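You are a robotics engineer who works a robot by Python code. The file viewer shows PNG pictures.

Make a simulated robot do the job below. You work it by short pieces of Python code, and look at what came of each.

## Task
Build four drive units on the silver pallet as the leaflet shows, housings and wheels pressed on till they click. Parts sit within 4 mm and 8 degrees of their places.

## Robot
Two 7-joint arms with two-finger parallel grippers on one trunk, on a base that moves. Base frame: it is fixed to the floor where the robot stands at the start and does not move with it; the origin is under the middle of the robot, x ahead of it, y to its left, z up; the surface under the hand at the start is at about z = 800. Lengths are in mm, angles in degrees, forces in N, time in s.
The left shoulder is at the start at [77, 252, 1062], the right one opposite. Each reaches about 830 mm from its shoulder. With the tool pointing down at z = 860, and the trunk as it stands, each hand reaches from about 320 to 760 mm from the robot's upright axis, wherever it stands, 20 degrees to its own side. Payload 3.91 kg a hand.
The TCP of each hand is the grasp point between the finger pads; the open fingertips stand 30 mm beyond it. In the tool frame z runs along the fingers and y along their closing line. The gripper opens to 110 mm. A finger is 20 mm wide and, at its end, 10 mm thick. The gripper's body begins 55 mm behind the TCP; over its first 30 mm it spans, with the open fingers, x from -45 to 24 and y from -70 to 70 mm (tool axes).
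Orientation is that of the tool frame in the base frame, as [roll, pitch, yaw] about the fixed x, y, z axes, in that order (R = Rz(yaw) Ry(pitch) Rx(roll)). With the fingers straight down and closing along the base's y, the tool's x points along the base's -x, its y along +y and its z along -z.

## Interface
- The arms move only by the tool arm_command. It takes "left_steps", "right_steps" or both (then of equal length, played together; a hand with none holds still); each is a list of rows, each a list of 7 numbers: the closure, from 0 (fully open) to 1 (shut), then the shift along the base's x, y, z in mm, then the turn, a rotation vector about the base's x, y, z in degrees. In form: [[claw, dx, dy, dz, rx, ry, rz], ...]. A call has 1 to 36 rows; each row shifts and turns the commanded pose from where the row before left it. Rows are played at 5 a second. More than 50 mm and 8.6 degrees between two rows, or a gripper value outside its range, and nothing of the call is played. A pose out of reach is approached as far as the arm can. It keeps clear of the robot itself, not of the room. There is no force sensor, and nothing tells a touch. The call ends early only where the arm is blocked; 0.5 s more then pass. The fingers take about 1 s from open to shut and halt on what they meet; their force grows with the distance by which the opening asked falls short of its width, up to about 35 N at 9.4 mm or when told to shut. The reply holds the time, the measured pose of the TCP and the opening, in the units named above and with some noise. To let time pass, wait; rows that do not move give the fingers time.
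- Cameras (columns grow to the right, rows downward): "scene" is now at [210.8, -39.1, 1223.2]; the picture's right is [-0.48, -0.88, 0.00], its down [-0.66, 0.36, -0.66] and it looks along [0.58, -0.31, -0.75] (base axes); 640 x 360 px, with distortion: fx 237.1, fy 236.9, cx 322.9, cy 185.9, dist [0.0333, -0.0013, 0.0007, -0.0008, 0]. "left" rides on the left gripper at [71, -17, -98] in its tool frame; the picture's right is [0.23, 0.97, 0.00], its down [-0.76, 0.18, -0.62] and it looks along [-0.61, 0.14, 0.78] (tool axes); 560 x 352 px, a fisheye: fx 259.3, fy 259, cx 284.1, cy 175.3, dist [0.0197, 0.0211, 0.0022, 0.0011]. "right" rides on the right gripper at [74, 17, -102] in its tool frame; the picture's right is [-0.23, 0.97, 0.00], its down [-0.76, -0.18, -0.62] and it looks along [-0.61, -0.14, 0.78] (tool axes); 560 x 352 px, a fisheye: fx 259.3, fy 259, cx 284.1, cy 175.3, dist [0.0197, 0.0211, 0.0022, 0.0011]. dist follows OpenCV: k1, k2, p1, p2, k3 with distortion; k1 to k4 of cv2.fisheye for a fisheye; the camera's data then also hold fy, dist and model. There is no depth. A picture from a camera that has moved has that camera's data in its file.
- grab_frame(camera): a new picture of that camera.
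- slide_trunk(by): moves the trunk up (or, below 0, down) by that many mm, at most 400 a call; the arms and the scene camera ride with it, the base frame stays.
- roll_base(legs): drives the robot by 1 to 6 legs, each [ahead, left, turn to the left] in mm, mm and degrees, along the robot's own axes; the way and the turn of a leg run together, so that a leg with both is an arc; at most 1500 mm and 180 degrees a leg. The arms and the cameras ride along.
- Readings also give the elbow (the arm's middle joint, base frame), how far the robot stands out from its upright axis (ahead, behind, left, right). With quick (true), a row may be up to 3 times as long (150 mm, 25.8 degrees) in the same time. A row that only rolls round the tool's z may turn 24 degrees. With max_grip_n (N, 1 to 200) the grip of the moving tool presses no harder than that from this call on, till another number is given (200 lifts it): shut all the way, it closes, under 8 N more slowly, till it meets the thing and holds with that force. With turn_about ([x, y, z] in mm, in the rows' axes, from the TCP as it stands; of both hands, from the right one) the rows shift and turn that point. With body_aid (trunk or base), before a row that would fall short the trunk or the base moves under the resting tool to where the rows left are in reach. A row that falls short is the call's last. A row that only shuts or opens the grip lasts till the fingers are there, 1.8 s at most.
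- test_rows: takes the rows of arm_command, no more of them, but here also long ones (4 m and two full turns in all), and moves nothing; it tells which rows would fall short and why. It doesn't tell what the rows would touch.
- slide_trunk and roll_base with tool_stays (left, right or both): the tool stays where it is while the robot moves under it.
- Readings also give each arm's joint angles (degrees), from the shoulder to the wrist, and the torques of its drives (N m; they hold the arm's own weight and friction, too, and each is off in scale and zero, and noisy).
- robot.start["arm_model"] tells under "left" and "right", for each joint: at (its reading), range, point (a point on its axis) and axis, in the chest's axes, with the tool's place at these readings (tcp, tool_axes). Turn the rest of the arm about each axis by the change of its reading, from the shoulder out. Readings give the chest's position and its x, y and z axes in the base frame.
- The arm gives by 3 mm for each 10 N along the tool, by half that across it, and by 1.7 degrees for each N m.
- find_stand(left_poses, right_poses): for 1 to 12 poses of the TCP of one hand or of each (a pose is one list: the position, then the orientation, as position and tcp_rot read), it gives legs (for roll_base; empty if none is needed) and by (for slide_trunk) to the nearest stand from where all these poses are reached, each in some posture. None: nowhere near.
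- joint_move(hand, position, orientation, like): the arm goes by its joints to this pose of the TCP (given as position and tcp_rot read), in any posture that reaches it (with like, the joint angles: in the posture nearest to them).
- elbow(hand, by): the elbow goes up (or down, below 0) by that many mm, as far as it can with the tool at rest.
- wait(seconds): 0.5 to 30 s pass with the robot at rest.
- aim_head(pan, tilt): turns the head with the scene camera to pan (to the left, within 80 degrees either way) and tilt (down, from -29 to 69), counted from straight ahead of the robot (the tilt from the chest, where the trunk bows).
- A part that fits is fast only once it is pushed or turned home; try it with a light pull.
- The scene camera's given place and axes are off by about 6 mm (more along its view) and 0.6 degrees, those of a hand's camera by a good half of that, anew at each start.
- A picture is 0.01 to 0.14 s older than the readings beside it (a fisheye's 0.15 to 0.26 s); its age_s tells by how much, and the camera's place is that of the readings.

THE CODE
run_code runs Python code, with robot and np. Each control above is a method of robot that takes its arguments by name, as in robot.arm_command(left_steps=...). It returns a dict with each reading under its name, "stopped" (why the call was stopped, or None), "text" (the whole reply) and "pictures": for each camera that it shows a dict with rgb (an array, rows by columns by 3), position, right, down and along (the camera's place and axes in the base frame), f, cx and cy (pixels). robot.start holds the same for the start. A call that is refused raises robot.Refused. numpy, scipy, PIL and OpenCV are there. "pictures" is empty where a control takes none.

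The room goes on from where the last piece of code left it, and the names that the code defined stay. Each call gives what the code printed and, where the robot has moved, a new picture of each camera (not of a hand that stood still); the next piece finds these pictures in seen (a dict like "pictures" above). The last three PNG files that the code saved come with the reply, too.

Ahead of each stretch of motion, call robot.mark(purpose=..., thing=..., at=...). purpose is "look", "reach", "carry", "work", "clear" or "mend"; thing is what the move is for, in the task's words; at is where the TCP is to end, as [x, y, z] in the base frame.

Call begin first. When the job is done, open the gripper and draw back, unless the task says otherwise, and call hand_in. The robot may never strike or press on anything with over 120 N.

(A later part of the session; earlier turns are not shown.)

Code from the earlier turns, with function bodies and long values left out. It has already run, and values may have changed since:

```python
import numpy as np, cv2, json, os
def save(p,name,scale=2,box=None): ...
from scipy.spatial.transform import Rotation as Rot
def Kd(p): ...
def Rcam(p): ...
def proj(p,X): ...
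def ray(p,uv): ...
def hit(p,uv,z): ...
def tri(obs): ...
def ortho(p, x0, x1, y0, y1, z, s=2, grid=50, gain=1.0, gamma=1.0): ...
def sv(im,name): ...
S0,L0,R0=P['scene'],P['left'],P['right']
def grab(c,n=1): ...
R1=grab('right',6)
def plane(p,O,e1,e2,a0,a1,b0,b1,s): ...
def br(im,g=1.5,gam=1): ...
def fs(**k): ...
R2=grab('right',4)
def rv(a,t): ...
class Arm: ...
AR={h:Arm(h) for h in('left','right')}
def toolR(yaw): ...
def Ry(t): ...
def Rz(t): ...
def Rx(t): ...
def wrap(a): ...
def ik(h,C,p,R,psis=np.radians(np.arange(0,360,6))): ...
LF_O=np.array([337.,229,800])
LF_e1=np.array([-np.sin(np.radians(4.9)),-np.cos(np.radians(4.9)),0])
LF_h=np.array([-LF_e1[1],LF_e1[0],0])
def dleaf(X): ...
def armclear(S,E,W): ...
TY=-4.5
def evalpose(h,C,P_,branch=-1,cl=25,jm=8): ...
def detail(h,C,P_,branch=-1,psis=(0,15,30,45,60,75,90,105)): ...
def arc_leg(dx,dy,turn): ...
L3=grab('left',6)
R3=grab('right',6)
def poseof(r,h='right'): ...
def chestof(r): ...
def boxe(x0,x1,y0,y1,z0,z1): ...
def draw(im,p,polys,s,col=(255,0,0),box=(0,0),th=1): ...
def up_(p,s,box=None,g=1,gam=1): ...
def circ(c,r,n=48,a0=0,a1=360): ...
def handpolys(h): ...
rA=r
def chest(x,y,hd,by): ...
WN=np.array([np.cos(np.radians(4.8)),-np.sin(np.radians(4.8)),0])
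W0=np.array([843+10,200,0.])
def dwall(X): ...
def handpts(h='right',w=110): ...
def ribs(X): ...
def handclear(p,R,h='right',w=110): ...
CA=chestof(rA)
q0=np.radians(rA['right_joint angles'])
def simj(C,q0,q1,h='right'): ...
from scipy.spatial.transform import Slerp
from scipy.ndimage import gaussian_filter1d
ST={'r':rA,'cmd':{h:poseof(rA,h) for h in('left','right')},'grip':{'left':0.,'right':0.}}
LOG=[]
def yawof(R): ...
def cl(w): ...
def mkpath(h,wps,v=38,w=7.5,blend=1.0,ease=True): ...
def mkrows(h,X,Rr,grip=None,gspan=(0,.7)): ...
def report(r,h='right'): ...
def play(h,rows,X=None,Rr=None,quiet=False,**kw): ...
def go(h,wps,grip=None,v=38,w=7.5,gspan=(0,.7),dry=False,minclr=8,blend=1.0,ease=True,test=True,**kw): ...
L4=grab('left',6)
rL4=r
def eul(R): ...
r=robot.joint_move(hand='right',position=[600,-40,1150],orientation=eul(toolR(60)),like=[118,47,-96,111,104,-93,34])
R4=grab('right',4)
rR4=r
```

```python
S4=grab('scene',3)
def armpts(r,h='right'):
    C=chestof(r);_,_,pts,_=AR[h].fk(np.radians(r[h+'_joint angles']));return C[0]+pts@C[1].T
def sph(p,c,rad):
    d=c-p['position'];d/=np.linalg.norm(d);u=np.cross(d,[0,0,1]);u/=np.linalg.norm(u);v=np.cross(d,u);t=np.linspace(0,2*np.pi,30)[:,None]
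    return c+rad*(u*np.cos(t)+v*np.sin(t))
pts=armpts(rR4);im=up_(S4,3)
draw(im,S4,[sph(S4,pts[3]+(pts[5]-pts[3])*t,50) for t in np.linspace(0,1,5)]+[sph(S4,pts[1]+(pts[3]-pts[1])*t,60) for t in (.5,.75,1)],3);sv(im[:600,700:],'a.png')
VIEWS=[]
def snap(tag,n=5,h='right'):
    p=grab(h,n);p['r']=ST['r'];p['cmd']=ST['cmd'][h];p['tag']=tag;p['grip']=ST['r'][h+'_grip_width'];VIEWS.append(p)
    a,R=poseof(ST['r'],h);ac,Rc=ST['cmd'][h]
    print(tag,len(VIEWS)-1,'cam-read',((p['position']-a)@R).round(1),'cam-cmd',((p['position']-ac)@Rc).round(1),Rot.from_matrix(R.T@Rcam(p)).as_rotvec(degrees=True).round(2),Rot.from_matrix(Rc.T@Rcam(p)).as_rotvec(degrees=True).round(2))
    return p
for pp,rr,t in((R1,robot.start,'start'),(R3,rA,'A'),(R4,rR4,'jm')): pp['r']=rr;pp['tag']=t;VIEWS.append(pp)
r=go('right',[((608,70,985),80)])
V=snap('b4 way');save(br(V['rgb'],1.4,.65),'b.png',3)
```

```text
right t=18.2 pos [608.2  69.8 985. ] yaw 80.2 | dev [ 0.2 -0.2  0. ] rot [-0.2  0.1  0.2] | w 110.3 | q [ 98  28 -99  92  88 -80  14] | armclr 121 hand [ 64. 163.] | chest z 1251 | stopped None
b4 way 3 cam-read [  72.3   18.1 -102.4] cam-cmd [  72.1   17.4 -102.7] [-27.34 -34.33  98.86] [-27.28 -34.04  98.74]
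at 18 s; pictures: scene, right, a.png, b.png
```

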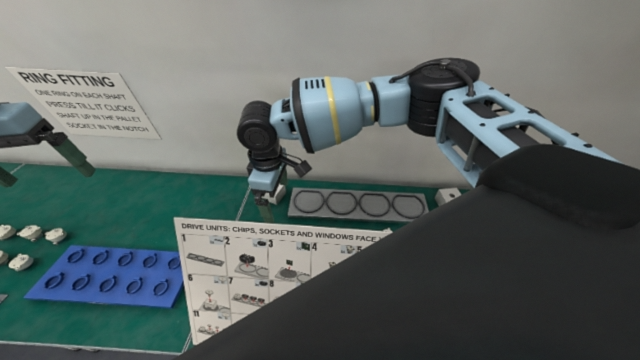

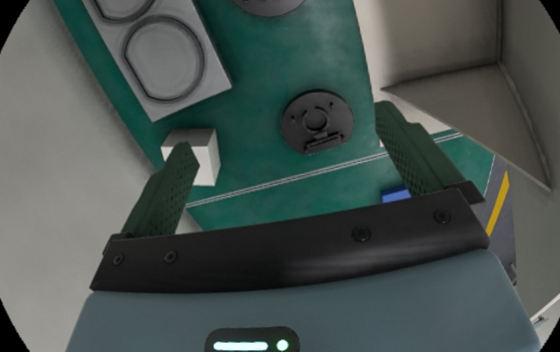

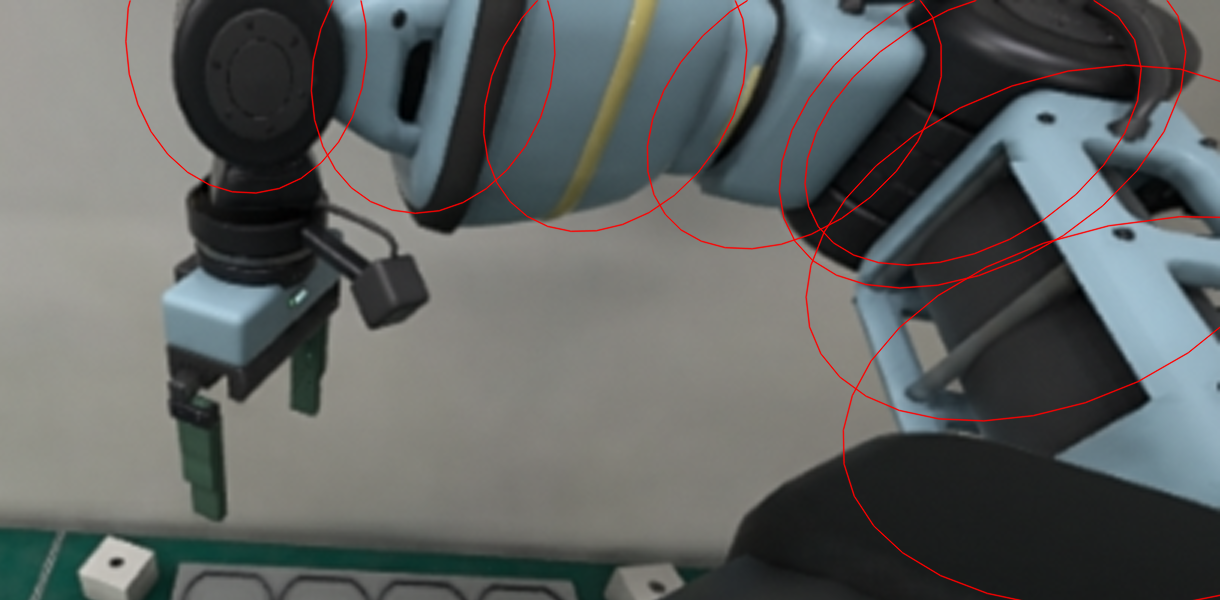

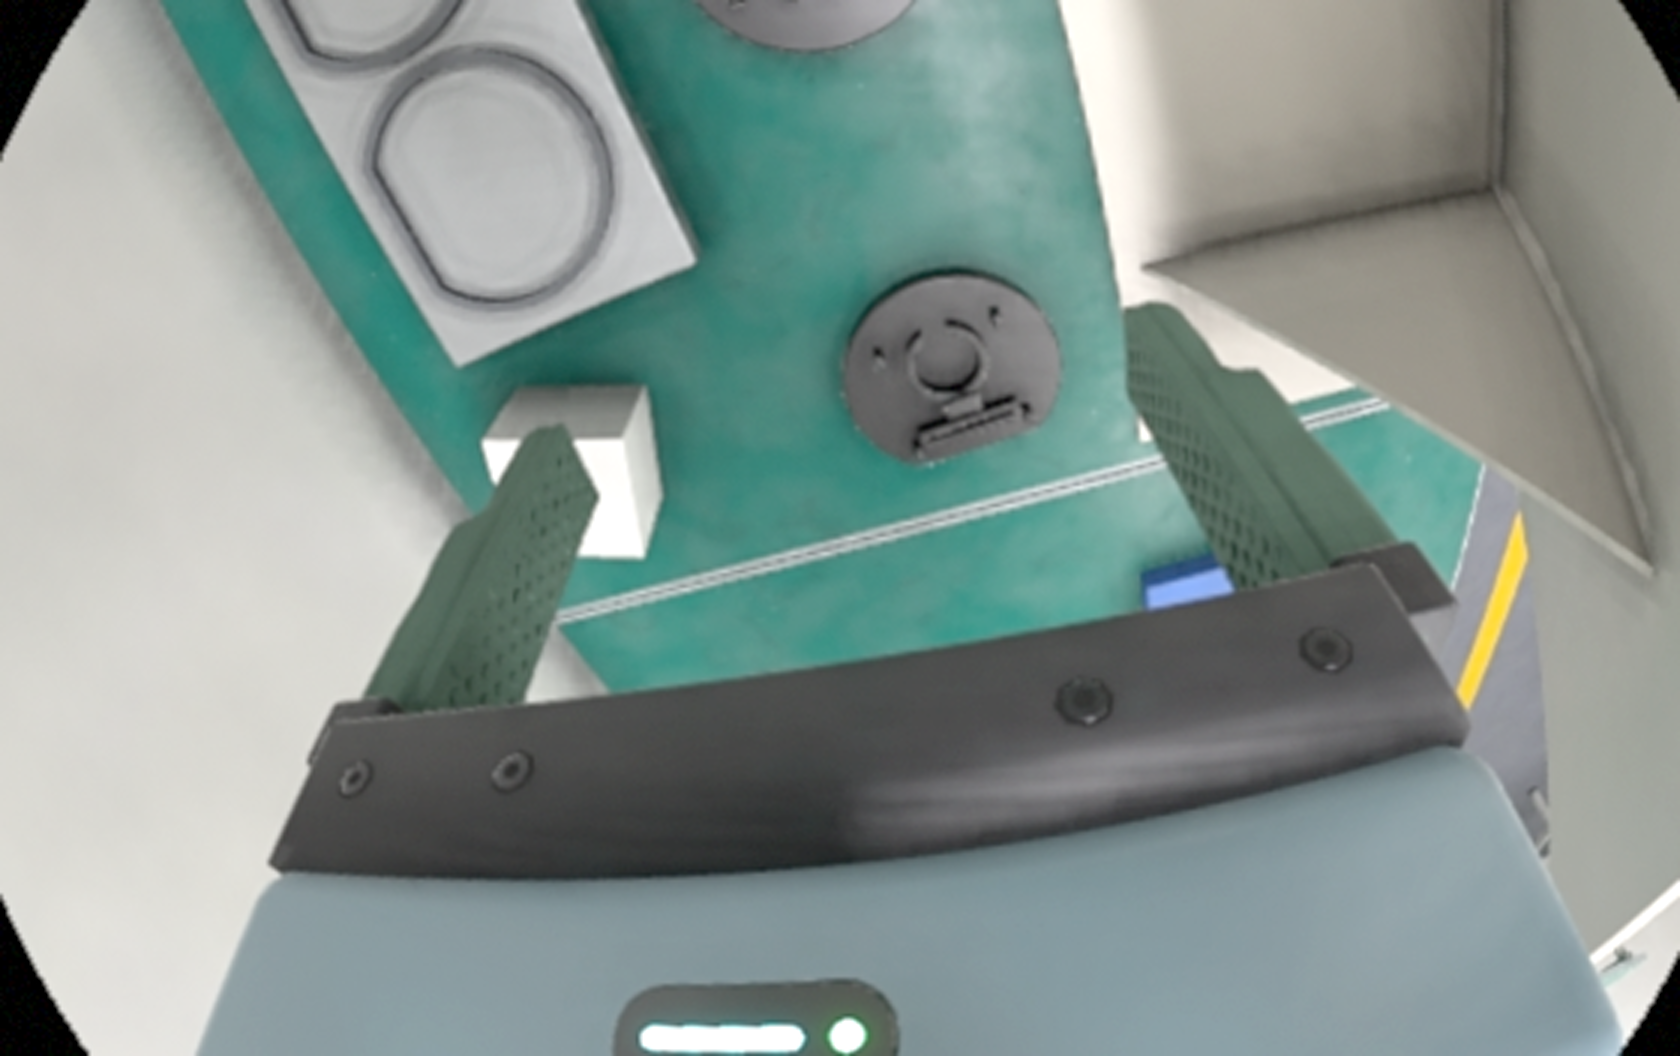

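```python
sv(ortho(V,520,820,-60,220,808,s=4,gain=1.6,gamma=.6,grid=20),'a.png')
sv(ortho(V,540,660,85,205,806,s=9,gain=2.2,gamma=.8,grid=10),'b.png')
```

```text
at 18 s; pictures: a.png, b.png
```

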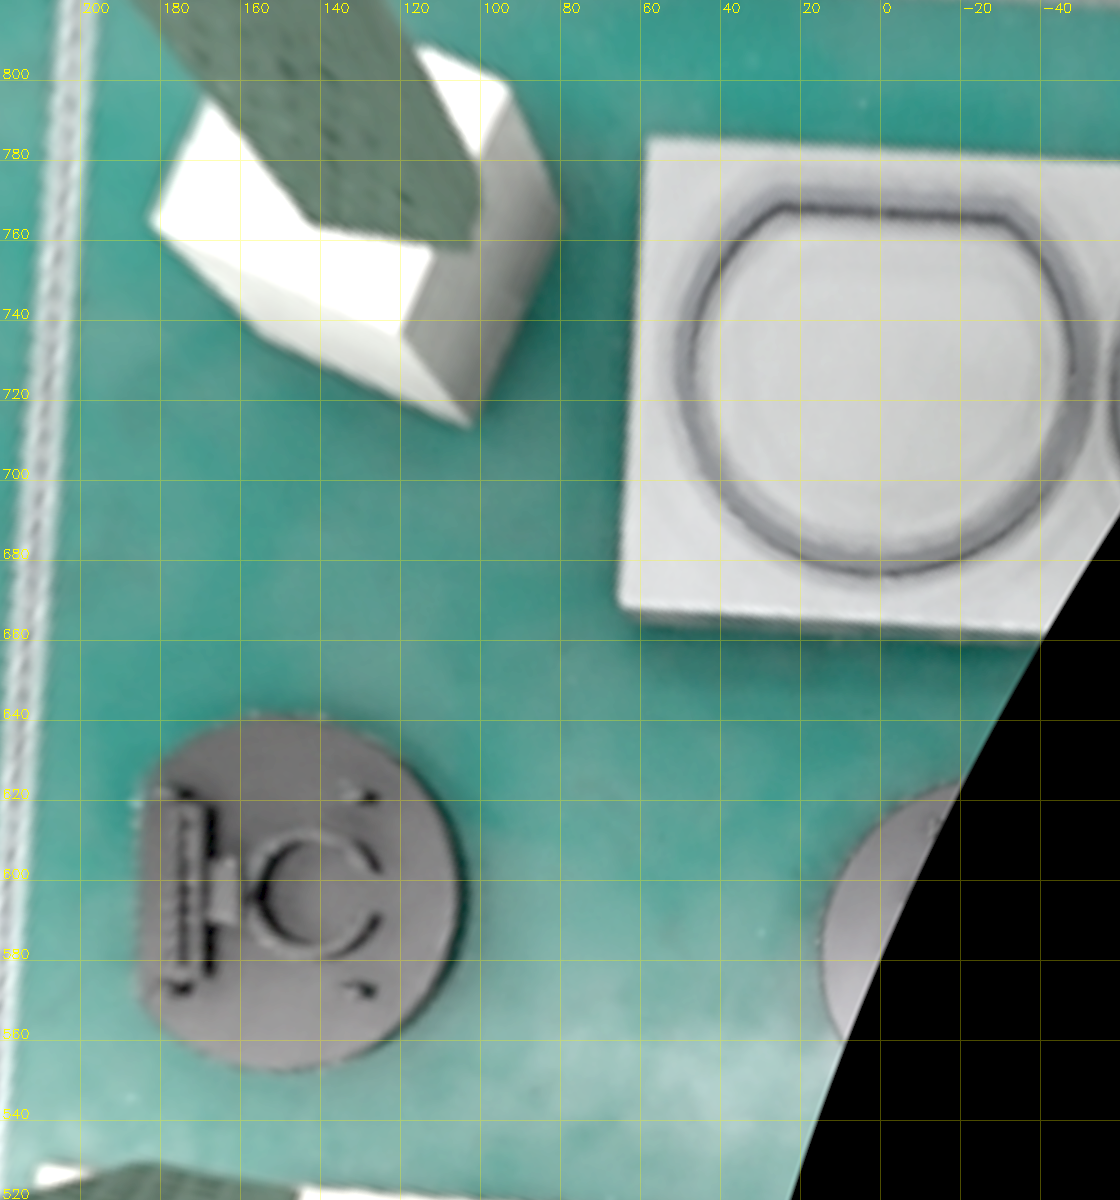

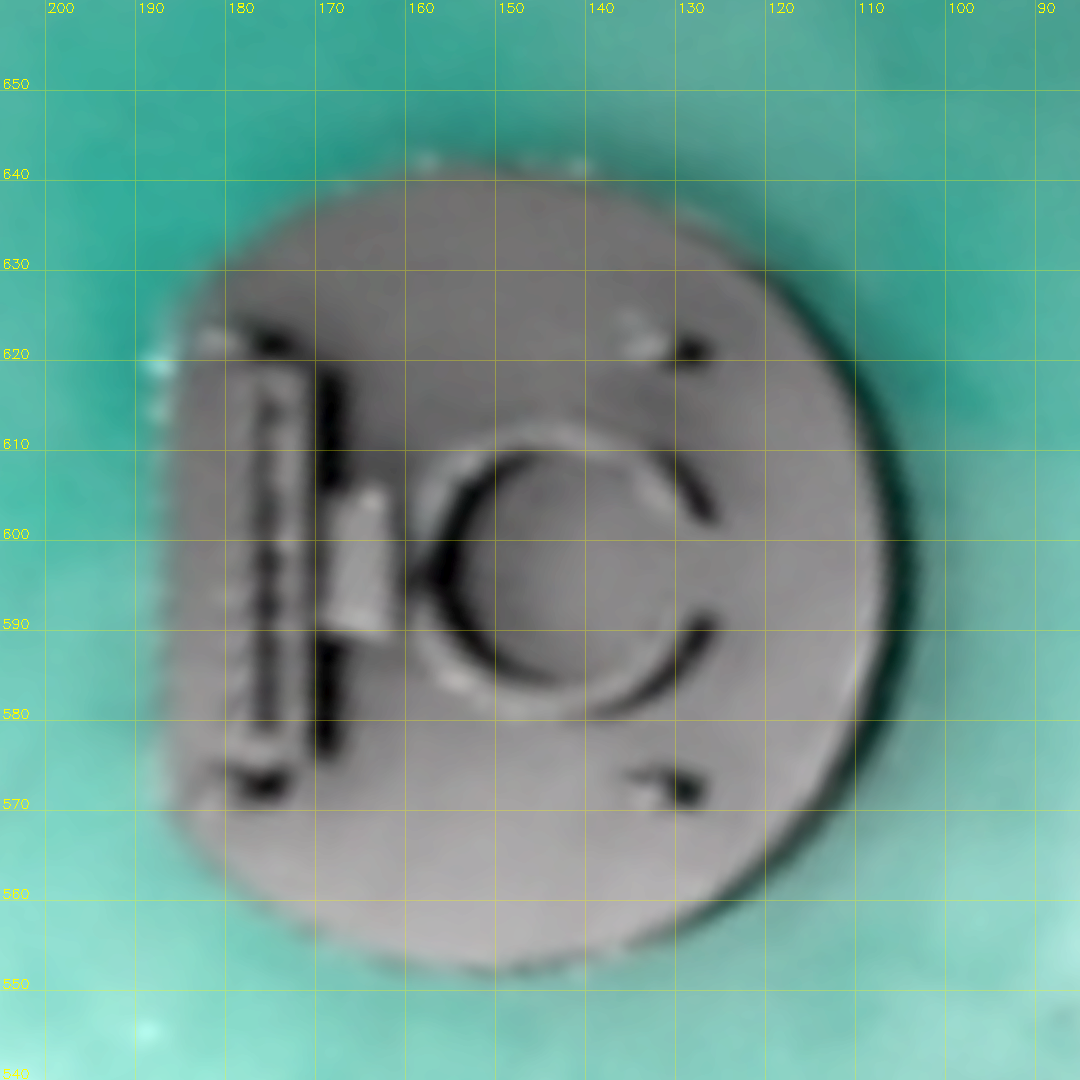

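```python
r=go('right',[((598,140,920),89.5),((597,150,880),89.5)],v=30)
V=snap('b4 hover',8);save(br(V['rgb'],1.8,.65),'a.png',3)
save(br(V['rgb'],2.2,.8),'b.png',7,(190,30,390,190))
```

```text
right t=20.1 pos [596.6 149.3 880.4] yaw 89.4 | dev [-0.4 -0.7  0.4] rot [-0.  -0.  -0.1] | w 110.3 | q [  88   10 -102   68   83  -72    0] | armclr 63 hand [ 53. 182.] | chest z 1252 | stopped None
b4 hover 4 cam-read [  70.7   17.2 -101.1] cam-cmd [  71.4   17.7 -101.5] [-27.47 -34.53  98.73] [-27.45 -34.57  98.83]
at 20 s; pictures: scene, right, a.png, b.png
```

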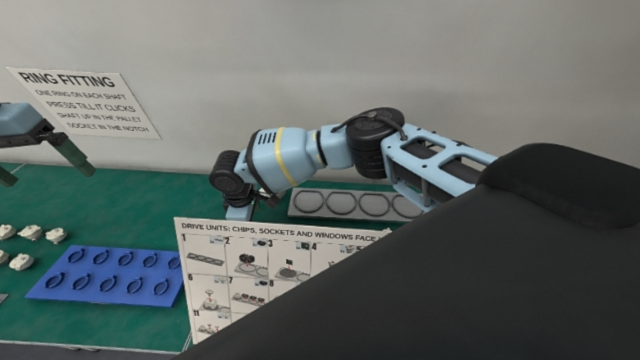

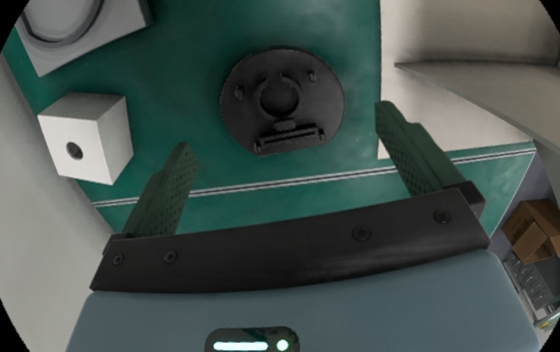

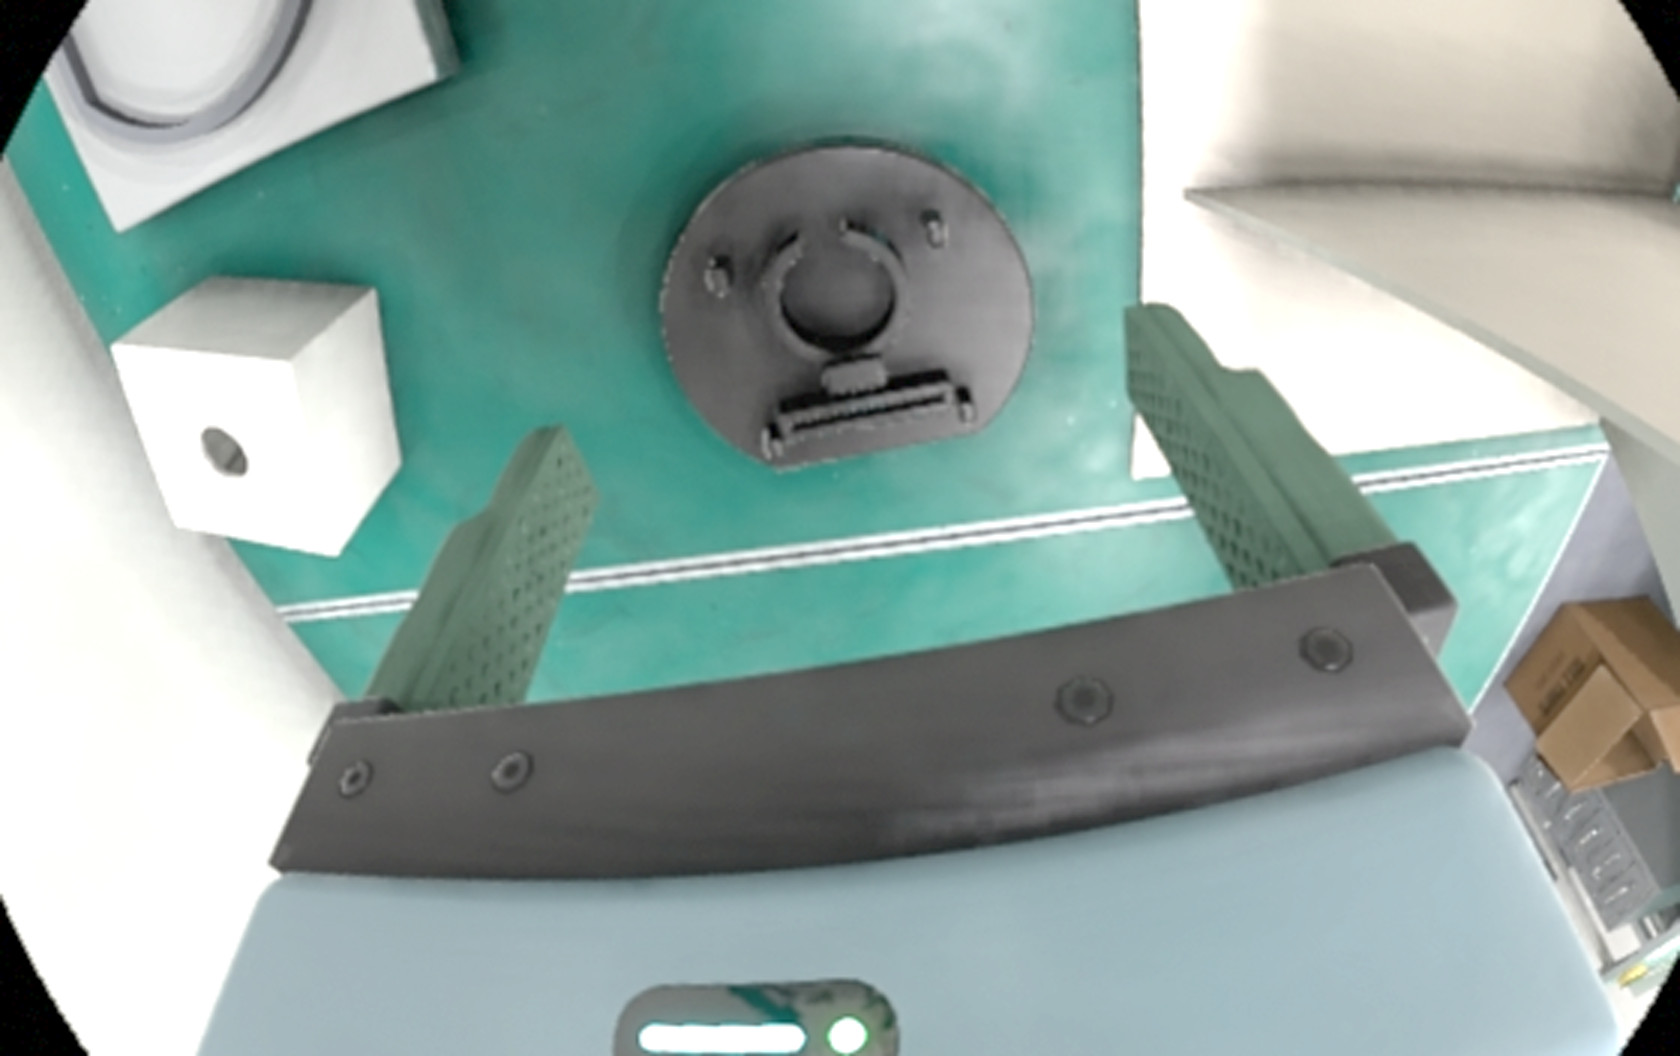

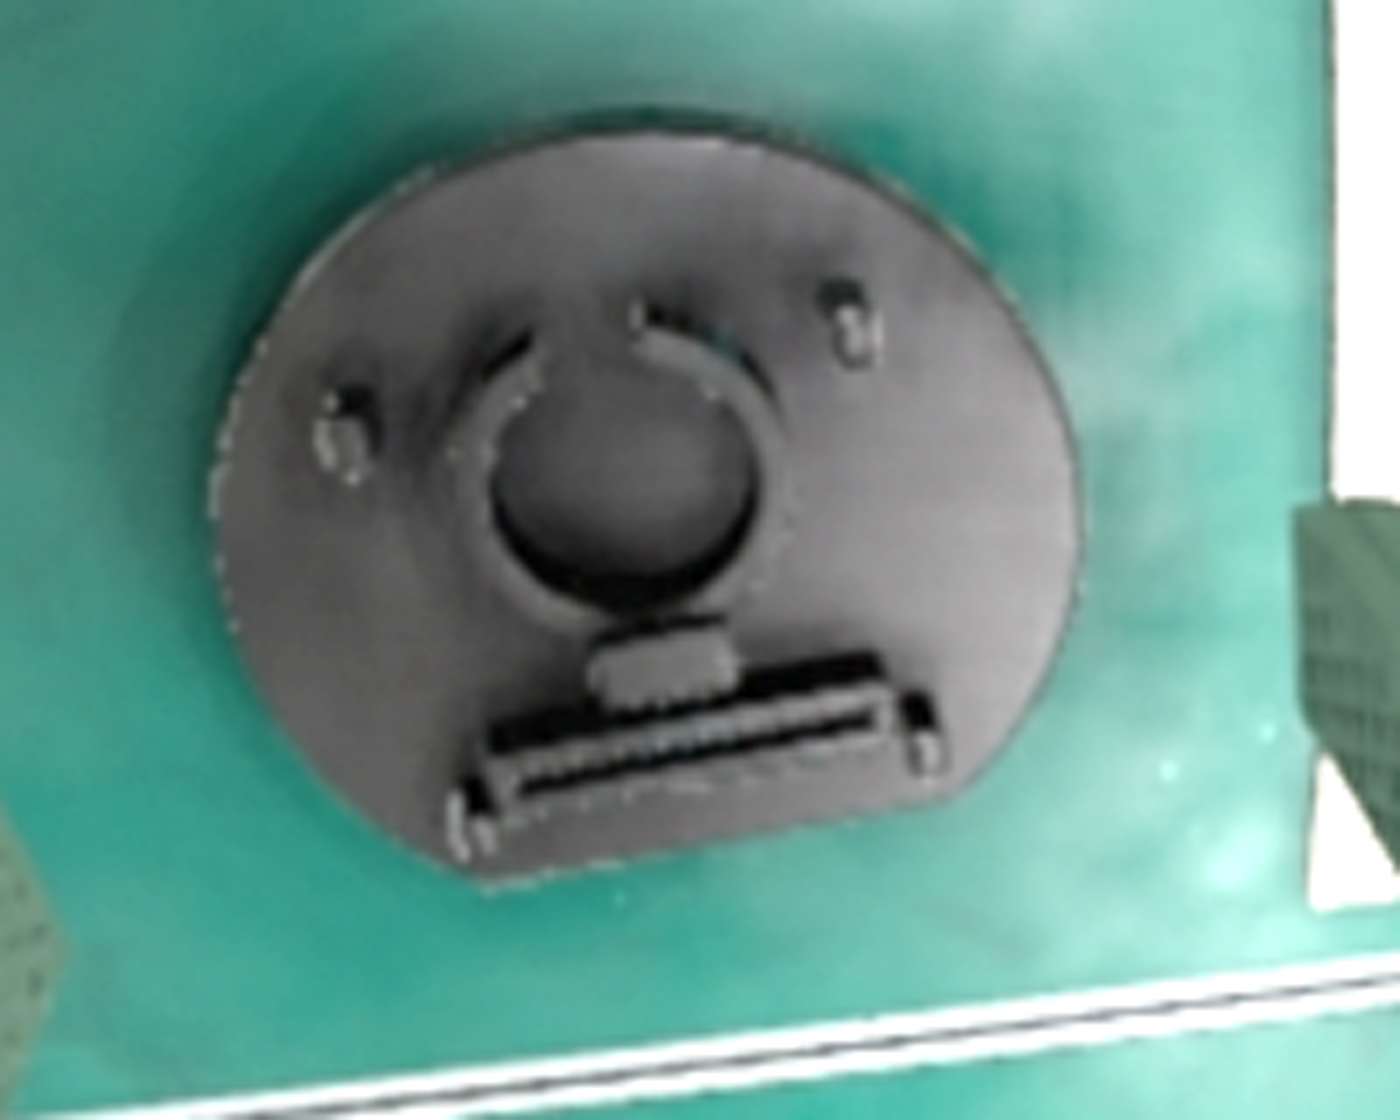

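```python
from scipy.optimize import least_squares
from scipy.ndimage import map_coordinates, spline_filter
RM0=np.array([[-0.2277,-0.7620,-0.6062],[0.9737,-0.1782,-0.1417],[0,-0.6226,0.7826]]);u_,_,vt_=np.linalg.svd(RM0);RM0=u_@vt_
TM0=np.array([74.,17,-102])
def mkcam(p,pos,R):
    q=dict(p);q['position']=np.array(pos);q['right'],q['down'],q['along']=R[:,0],R[:,1],R[:,2];return q
def toolfromcam(p):
    R=Rcam(p)@RM0.T;return p['position']-R@TM0,R
def line(a,b,step=2.,trim=1.5):
    a=np.array(a,float);b=np.array(b,float);L=np.linalg.norm(b-a);n=max(2,int((L-2*trim)/step)+1)
    return a,b,np.linspace(trim/L,1-trim/L,n)
def seg(a,b,n=12,t0=.08,t1=.92):
    a=np.array(a,float);b=np.array(b,float);t=np.linspace(t0,t1,n)[:,None];d=(b-a)/np.linalg.norm(b-a)
    return a+(b-a)*t,np.repeat(d[None],n,0)
def arc(c,r,a0,a1,n):
    t=np.radians(np.linspace(a0,a1,n));return np.array(c,float)+np.stack([r*np.cos(t),r*np.sin(t),0*t],1),np.stack([-np.sin(t),np.cos(t),0*t],1)
def cat(L): return np.concatenate([a for a,b in L]),np.concatenate([b for a,b in L])
def prep(p):
    if 'spl' not in p or p.get('splid')!=id(p['rgb']):
        f=p['rgb'].astype(float);p['spl']=[spline_filter(f[...,c],3) for c in range(3)];p['splid']=id(p['rgb'])
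    return p['spl']
def measure(p,cam,X,T,rad=3.,chan=None,sign=0,minG=4.):
    uv=proj(cam,X);t=proj(cam,X+T*.2)-uv;t/=np.linalg.norm(t,axis=1,keepdims=True)+1e-12;n=np.stack([t[:,1],-t[:,0]],1)
    s=np.arange(-rad-1,rad+1.01,.125);sp=prep(p)
    G=uv[:,None,None,:]+s[None,:,None,None]*n[:,None,None,:]+np.array([-1,0,1.])[None,None,:,None]*t[:,None,None,:]
    V_=np.stack([map_coordinates(c,[G[...,1],G[...,0]],order=3,prefilter=False,mode='nearest').mean(2) for c in sp],-1)
    D_=gaussian_filter1d(V_,3.,axis=1,order=1,mode='nearest')*8
    if chan is None: M=np.linalg.norm(D_,axis=2)/np.sqrt(3)
    else:
        M=D_@np.array(chan,float);M=np.abs(M) if np.all(sign==0) else M*np.reshape(sign,(-1,1))
    W_=M*np.exp(-.5*(s/(rad*.9))**2)[None]
    pk=(M[:,1:-1]>=M[:,:-2])&(M[:,1:-1]>M[:,2:])&(np.abs(s[1:-1])<=rad)[None]
    W2=np.where(pk,W_[:,1:-1],-1);i=W2.argmax(1)+1;k=np.arange(len(X))
    a,b,c=M[k,i-1],M[k,i],M[k,i+1];d=s[i]+.125*.5*(a-c)/np.minimum(a-2*b+c,-1e-9)
    H_,Wd=p['rgb'].shape[:2]
    ok=(W2.max(1)>0)&(b>minG)&(uv[:,0]>3)&(uv[:,0]<Wd-4)&(uv[:,1]>3)&(uv[:,1]<H_-4)
    if p['model']=='fisheye': ok&=np.hypot(uv[:,0]-284,uv[:,1]-175)<300
    return uv+n*d[:,None],n,ok,b
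def gripmask(w,h='right'):
    m=np.zeros((352,560),np.uint8);cam=mkcam(R1,TM0+[0,-1.5,0],RM0)
    for sg in(1,-1):
        for (th,z0,z1) in((11,0,31),(16,-60,3)):
            c=np.array([[x,sg*y,z] for x in(-11,11) for y in(w/2-1,w/2+th) for z in np.linspace(z0,z1,5)])
            cv2.fillConvexPoly(m,cv2.convexHull(proj(cam,c).round().astype(np.int32)),1)
    cv2.fillPoly(m,[np.array([[110,233],[200,232],[300,217],[400,197],[470,180],[490,200],[492,245],[560,352],[50,352],[88,288]])],1)
    return cv2.dilate(m,np.ones((5,5),np.uint8))>0
# object models: f(par) -> points, tangents, and for each point the normals of the two faces that meet there
def prism(poly_pts,poly_tan,poly_nrm,z0,z1,bottom=True):
    n=len(poly_pts);Z=np.array([0,0,1.]);up=np.repeat(Z[None],n,0)
    L=[(poly_pts+Z*z1,poly_tan,up,poly_nrm)]
    if bottom:L.append((poly_pts+Z*z0,poly_tan,poly_nrm,poly_nrm))
    return L
def rectedges(hx,hy,n=10,ny=None):
    c=[(hx,-hy,0),(hx,hy,0),(-hx,hy,0),(-hx,-hy,0)];X,T=cat([seg(c[i],c[(i+1)%4],(ny or n) if i%2==0 else n,*((.02,.98) if (ny and i%2==0) else (.08,.92))) for i in range(4)])
    return X,T,np.stack([T[:,1],-T[:,0],0*T[:,0]],1)
def pack(L): return [np.concatenate([l[i] for l in L]) for i in range(4)]
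def m_box(d):
    hx,hy,H=d['hx'],d['hy'],d['H'];L=prism(*rectedges(hx,hy),0,H,bottom=False)
    for sx,sy in((1,1),(1,-1),(-1,1),(-1,-1)):
        X,T=seg((sx*hx,sy*hy,0),(sx*hx,sy*hy,H),6,.2,.9);L.append((X,T,np.repeat([[sx,0,0.]],6,0),np.repeat([[0,sy,0.]],6,0)))
    X,T=arc((0,0,H),d['rh'],0,337,16);up=np.repeat([[0,0,1.]],16,0);L.append((X,T,up,up))
    return pack(L)
def m_pallet(d): return pack(prism(*rectedges(d['hx'],d['hy'],14,50),0,0,bottom=False))
def dshape(R_,fl,n=44,nf=12):
    a=np.degrees(np.arccos(fl/R_));w=np.sqrt(R_**2-fl**2);X,T=cat([arc((0,0,0),R_,a+4,356-a,n),seg((fl,-w,0),(fl,w,0),nf)])
    return X,T,np.stack([T[:,1],-T[:,0],0*T[:,0]],1)
def m_base(d): return pack(prism(*dshape(d['R'],d['fl']),0,d['t'],bottom=False))
def visible(N1,N2,X,cpos,mode='any'):
    v=cpos-X;v/=np.linalg.norm(v,axis=1,keepdims=True);a=(N1*v).sum(1);b=(N2*v).sum(1)
    if mode=='sil': return (np.maximum(a,b)>.05)&(np.minimum(a,b)<-.03)
    # leave out edges whose second face is seen so flat that two edges blur together
    return (np.maximum(a,b)>.05)&~((np.minimum(a,b)>-.02)&(np.minimum(a,b)<.12))
def place(M,pose):
    R=Rz(np.radians(pose[3]));return M[0]@R.T+pose[:3],M[1]@R.T,M[2]@R.T,M[3]@R.T
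print('H4',tri([(VIEWS[2],(837/3,494/3)),(VIEWS[4],(224/3,451/3))]))
print('pallet corner',tri([(VIEWS[1],(1231/3,270/3)),(VIEWS[2],(881/3,329/3)),(VIEWS[3],(695/3,262/3)),(VIEWS[4],(441/3,79/3))]))
print('pallet corner2',tri([(VIEWS[2],(744/3,433/3)),(VIEWS[3],(461/3,366/3)),(VIEWS[4],(119/3,232/3))]))
print('H4 bottom',tri([(VIEWS[2],(864/3,413/3)),(VIEWS[3],(646/3,386/3)),(VIEWS[4],(376/3,289/3))]))
print('H4 top',tri([(VIEWS[3],(644/3,558/3)),(VIEWS[4],(337/3,556/3)),(VIEWS[2],(895/3,518/3))]))
print('pallet r',tri([(VIEWS[1],(648/3,30/3)),(R2,(976/3,477/3)),(R1,(1002/3,594/3))]))
```

```text
H4 (array([765.07243768, 122.87158005, 835.82873323]), [2.4254486312292616, 2.425448631227847])
pallet corner (array([668.71376746,  64.70234445, 807.06013576]), [4.2574747736353284, 3.097653392101496, 0.827244308331396, 2.8226095082167335])
pallet corner2 (array([787.05234757,  57.3656342 , 808.18006983]), [2.8282688187024805, 3.775950848526699, 2.4388526338483927])
H4 bottom (array([725.68437531, 109.7798968 , 788.49341959]), [2.456207660733945, 3.2739131685075464, 1.9102245058408271])
H4 top (array([746.26665453, 162.7298764 , 839.11682529]), [2.768190556802174, 2.3569880717304468, 3.214389799189281])
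pallet r (array([ 632.48243591, -376.74019935,  813.06970207]), [0.6151549870644427, 2.1912039752622587, 1.690653419328337])
at 20 s; pictures: none, as the robot has not moved
```

```python
R2['tag']='up';R2['r']=None
if len(VIEWS)==5: VIEWS.append(R2)
PT={'H4hole':{2:(837,494),4:(224,451)},
'pc1':{1:(1231,270),2:(881,329),3:(695,262),4:(441,79),5:(1469,421),0:(1556,507)},
'pc2':{2:(744,433),3:(461,366),4:(119,232),5:(1438,526)},
'H4b':{2:(864,413),3:(646,386),4:(376,289),5:(1490,452),0:(1571,535)},
'H4t':{3:(644,558),4:(337,556),2:(895,518),5:(1545,493),0:(1628,579)},
'H4t2':{3:(483,440),4:(112,346),2:(777,470)},
'H4t3':{3:(621,438),4:(291,361),2:(872,445)},
'pr1':{1:(648,30),5:(976,477),0:(1002,594)},
'pr2':{1:(605,190),5:(984,589)},
'H2':{1:(498,137),5:(896,601)},'H3':{1:(349,66),5:(744,596)},'H1':{5:(877,465),0:(885,586)},
'tc':{1:(234,146),5:(640,645)},
'foot':{1:(1446,189),3:(1139,440),4:(1132,478)},
'rib':{1:(1392,121),2:(1146,248),3:(1141,268),4:(1185,192)},
'seam':{2:(830,588),3:(556,620),4:(280,618)}}
def camof(p,m,e=None):
    t,R=toolfromcam(p)
    if e is not None: t=t+e[:3];R=Rot.from_rotvec(e[3:],degrees=True).as_matrix()@R
    return mkcam(p,t+R@(TM0+m[:3]),R@Rot.from_rotvec(m[3:],degrees=True).as_matrix()@RM0)
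keys=list(PT)
X0=np.array([tri([(VIEWS[i],(np.array(uv)+.5)/3-.5) for i,uv in PT[k].items()])[0] for k in keys])
def res(x,pr=False):
    m=x[:6];X=x[9:].reshape(-1,3);e=np.r_[x[6:8],0,0,0,x[8]];cams=[camof(p,m,e if i in(0,5) else None) for i,p in enumerate(VIEWS)];o=[]
    for k,Xk in zip(keys,X):
        d=[proj(cams[i],Xk)-((np.array(uv)+.5)/3-.5) for i,uv in PT[k].items()]
        if pr: print(k,Xk.round(1),np.round(d,1).tolist())
        o+=d
    return np.r_[np.concatenate(o)/.4,m[:3]/3,m[3:]/.4,x[6:8]/2,x[8]/.1]
s=least_squares(res,np.r_[np.zeros(9),X0.ravel()],loss='soft_l1');res(s.x,True);print(s.x[:9].round(2),np.sqrt(np.diag(np.linalg.inv(s.jac.T@s.jac)))[:9].round(2))
MNT=s.x[:6].copy()
```

```text
H4hole [758.5 120.2 840. ] [[0.0, 0.0], [-0.0, -0.0]]
pc1 [662.1  62.8 814.5] [[-0.6, 0.4], [1.5, -0.3], [-0.2, 0.9], [-0.1, -0.2], [0.3, -0.4], [-0.0, -0.4]]
pc2 [774.   54.6 818.4] [[2.4, -1.0], [-1.6, 0.7], [0.0, -0.0], [-0.3, -0.6]]
H4b [709.4 103.8 806.8] [[3.3, -1.4], [0.2, 0.8], [-0.1, -0.0], [-0.7, 0.2], [-1.0, 0.6]]
H4t [739.3 159.  844. ] [[-2.0, 0.7], [0.2, -0.2], [1.0, -0.8], [0.4, 0.0], [-0.2, 0.5]]
H4t2 [766.9  79.8 845.2] [[-1.6, 0.9], [0.1, -0.3], [2.1, -0.1]]
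H4t3 [712.1 104.3 844.7] [[-0.3, 0.7], [0.1, -0.1], [0.2, -0.7]]
pr1 [ 628.8 -372.9  819.1] [[-0.3, -0.1], [0.4, 0.6], [-0.0, -0.7]]
pr2 [ 741.7 -381.1  818.7] [[-0.3, 0.1], [0.3, -0.2]]
H2 [ 710.7 -451.4  847. ] [[-0.0, 0.0], [0.0, -0.0]]
H3 [ 677.8 -565.8  847.8] [[0.0, -0.0], [-0.0, 0.0]]
H1 [ 584.2 -438.8  842.9] [[0.3, -0.0], [-0.2, 0.0]]
tc [ 761.2 -704.8  800.9] [[0.3, -0.1], [-0.3, 0.3]]
foot [521.8 220.1 798.8] [[-0.1, 0.1], [0.1, 2.2], [0.0, -0.3]]
rib [504.3 133.9 802. ] [[-2.0, 0.3], [1.2, -0.7], [-0.3, 0.7], [0.1, -0.1]]
seam [842.5 205.3 803.7] [[2.3, -0.2], [-2.7, 1.5], [0.1, -0.3]]
[ 5.04  6.09 -1.03  0.1  -0.5   0.08  0.75 -0.62 -0.08] [2.44 2.21 3.26 0.14 0.14 0.32 1.78 1.2  0.13]
at 20 s; pictures: none, as the robot has not moved
```

```python
X=s.x[9:].reshape(-1,3)
for i,nm in((2,'a.png'),(3,'b.png'),(1,'c.png')):
    im=up_(VIEWS[i],3,g=1.3,gam=.8);cam=camof(VIEWS[i],MNT)
    for k,Xk in zip(keys,X):
        if i in PT[k]: cv2.circle(im,PT[k][i],4,(255,0,0),1)
        uv=(proj(cam,Xk)+.5)*3-.5;cv2.drawMarker(im,tuple(uv.round().astype(int).tolist()),(0,0,255),cv2.MARKER_CROSS,10,1)
    sv(im[:720],nm)
for p in VIEWS: print(p['tag'],p['age_s'],p['position'],p['f'],p['cx'],p['cy'],p['dist'])
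```

```text
start 0.221 [ 290.2 -391.4 1160.7] 259.3 284.1 175.3 [0.0197 0.0211 0.0022 0.0011]
A 0.208 [ 579.3 -257.2 1334.1] 259.3 284.1 175.3 [0.0197 0.0211 0.0022 0.0011]
jm 0.208 [ 546.7  -94.5 1251. ] 259.3 284.1 175.3 [0.0197 0.0211 0.0022 0.0011]
b4 way 0.228 [ 578.3    2.  1087.7] 259.3 284.1 175.3 [0.0197 0.0211 0.0022 0.0011]
b4 hover 0.211 [578.7  78.8 981.5] 259.3 284.1 175.3 [0.0197 0.0211 0.0022 0.0011]
up 0.211 [ 290.8 -391.9 1280. ] 259.3 284.1 175.3 [0.0197 0.0211 0.0022 0.0011]
at 20 s; pictures: a.png, b.png, c.png
```

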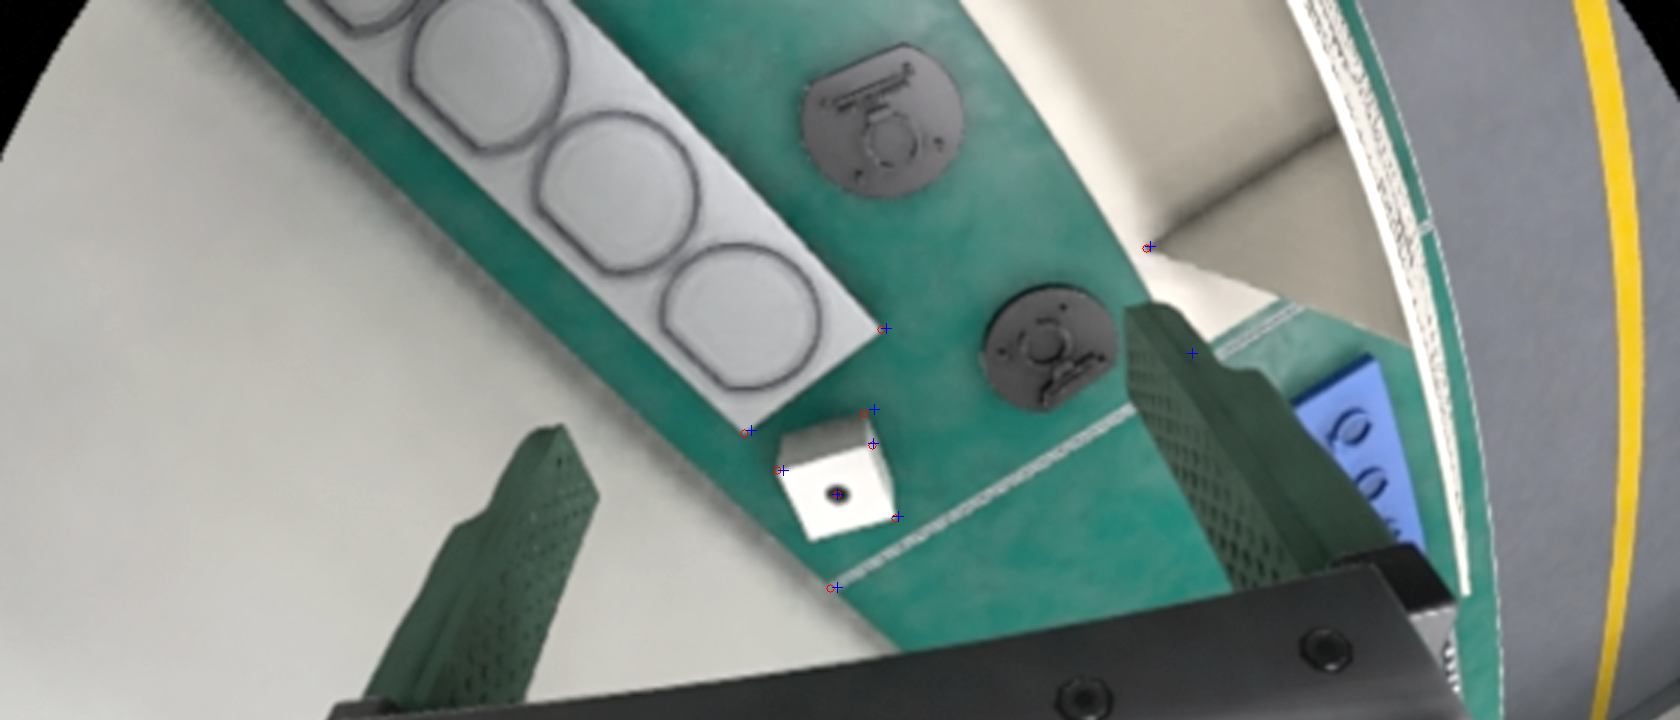

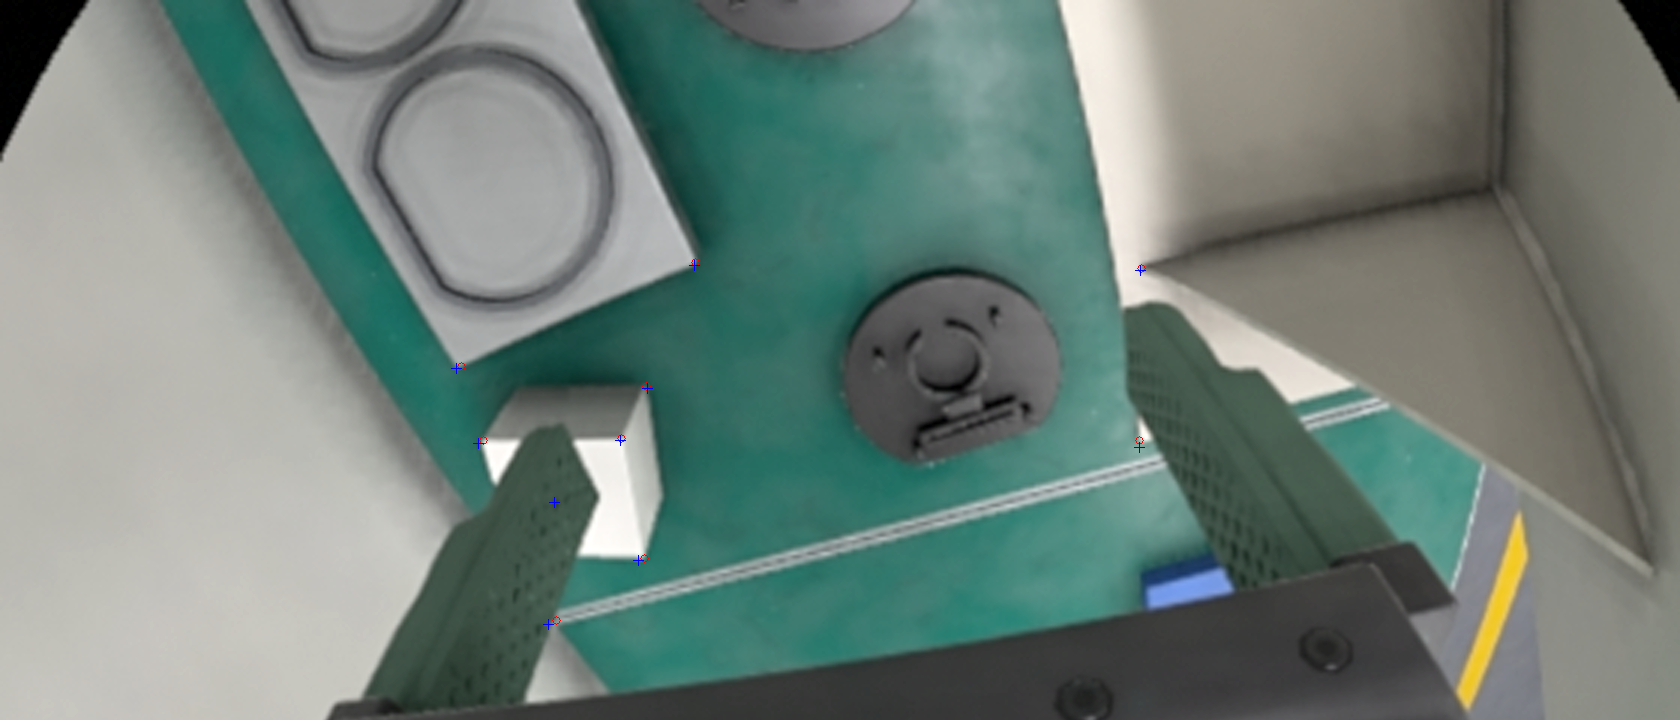

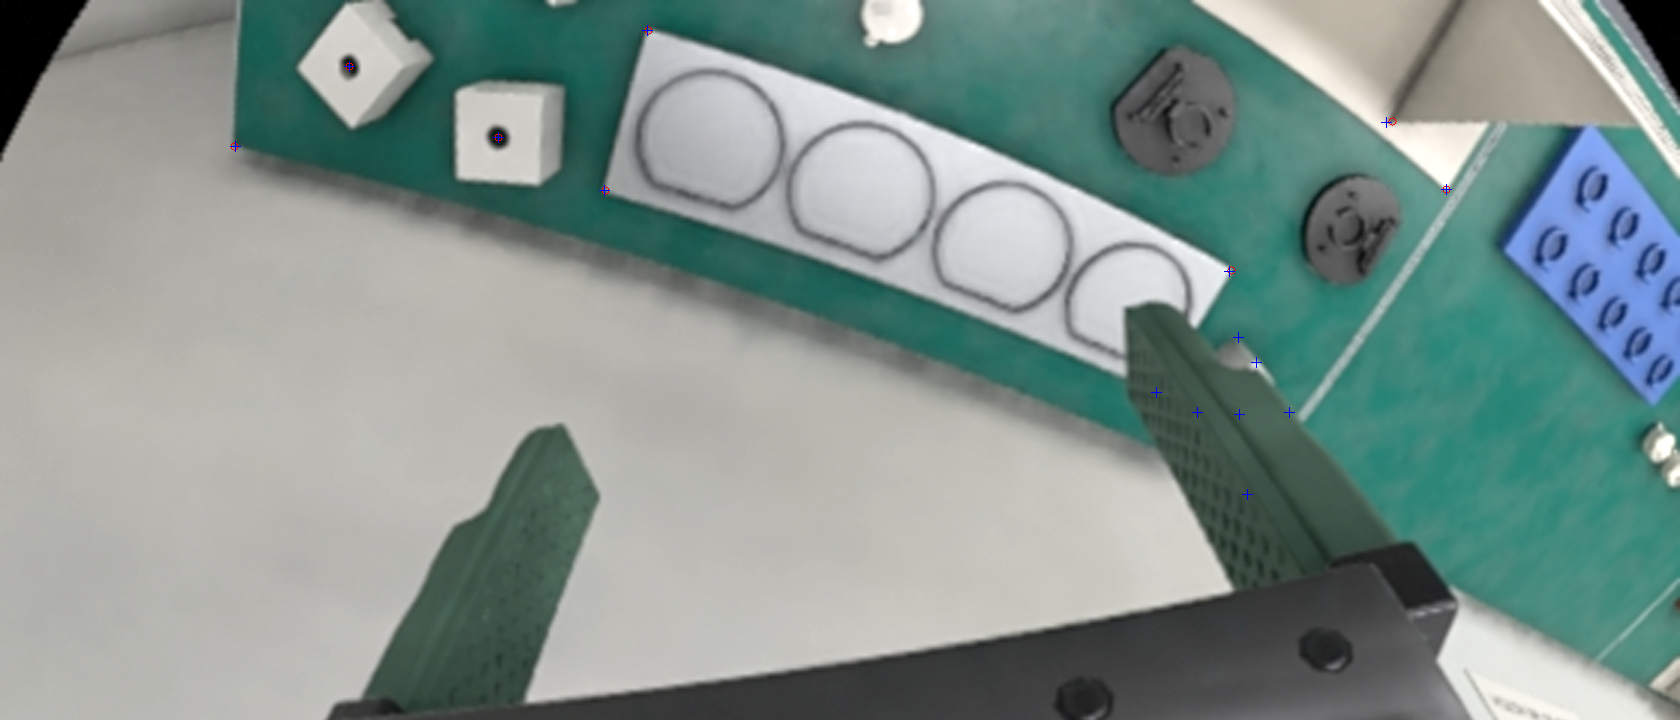

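```python
def shiftof(a,b,box):
    f=lambda p:cv2.cvtColor(p['rgb'][box[1]:box[3],box[0]:box[2]],cv2.COLOR_RGB2GRAY).astype(np.float32)
    W=np.eye(2,3,dtype=np.float32);cv2.findTransformECC(f(a),f(b),W,cv2.MOTION_TRANSLATION,(3,100,1e-6),None,3);return W[:,2].round(2)
Va=VIEWS[4]
for i in range(2):
    r=robot.wait(seconds=0.5);ST['r']=r;report(r)
    Vb=snap('b4 hover w',6);print(Vb['position'],Va['position'],Rot.from_matrix(Rcam(Vb)@Rcam(Va).T).as_rotvec(degrees=True).round(3),shiftof(Va,Vb,(210,35,355,170)),shiftof(Va,Vb,(25,80,140,195)))
```

```text
right t=20.6 pos [596.3 149.4 880.1] yaw 89.4 | dev [-0.7 -0.6  0.1] rot [-0.  -0.  -0.1] | w 110.3 | q [  88   10 -102   68   83  -72    0] | armclr 63 hand [ 53. 182.] | chest z 1252 | stopped None
b4 hover w 6 cam-read [  70.8   17.2 -101.1] cam-cmd [  71.4   18.  -101.2] [-27.48 -34.56  98.73] [-27.46 -34.59  98.83]
[578.4  78.8 981.2] [578.7  78.8 981.5] [ 0.023 -0.012 -0.009] [-0.07 -0.06] [-0.28 -0.09]
right t=21.1 pos [596.4 149.3 880.2] yaw 89.4 | dev [-0.6 -0.7  0.2] rot [-0.  -0.  -0.1] | w 110.3 | q [  88   10 -102   68   83  -72    0] | armclr 63 hand [ 53. 182.] | chest z 1252 | stopped None
b4 hover w 7 cam-read [  70.7   17.2 -101.2] cam-cmd [  71.4   17.9 -101.4] [-27.48 -34.58  98.74] [-27.45 -34.61  98.83]
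[578.5  78.8 981.4] [578.7  78.8 981.5] [ 0.03  -0.019 -0.02 ] [ 0.   -0.39] [ 0.02 -0.38]
at 21 s; pictures: scene
```

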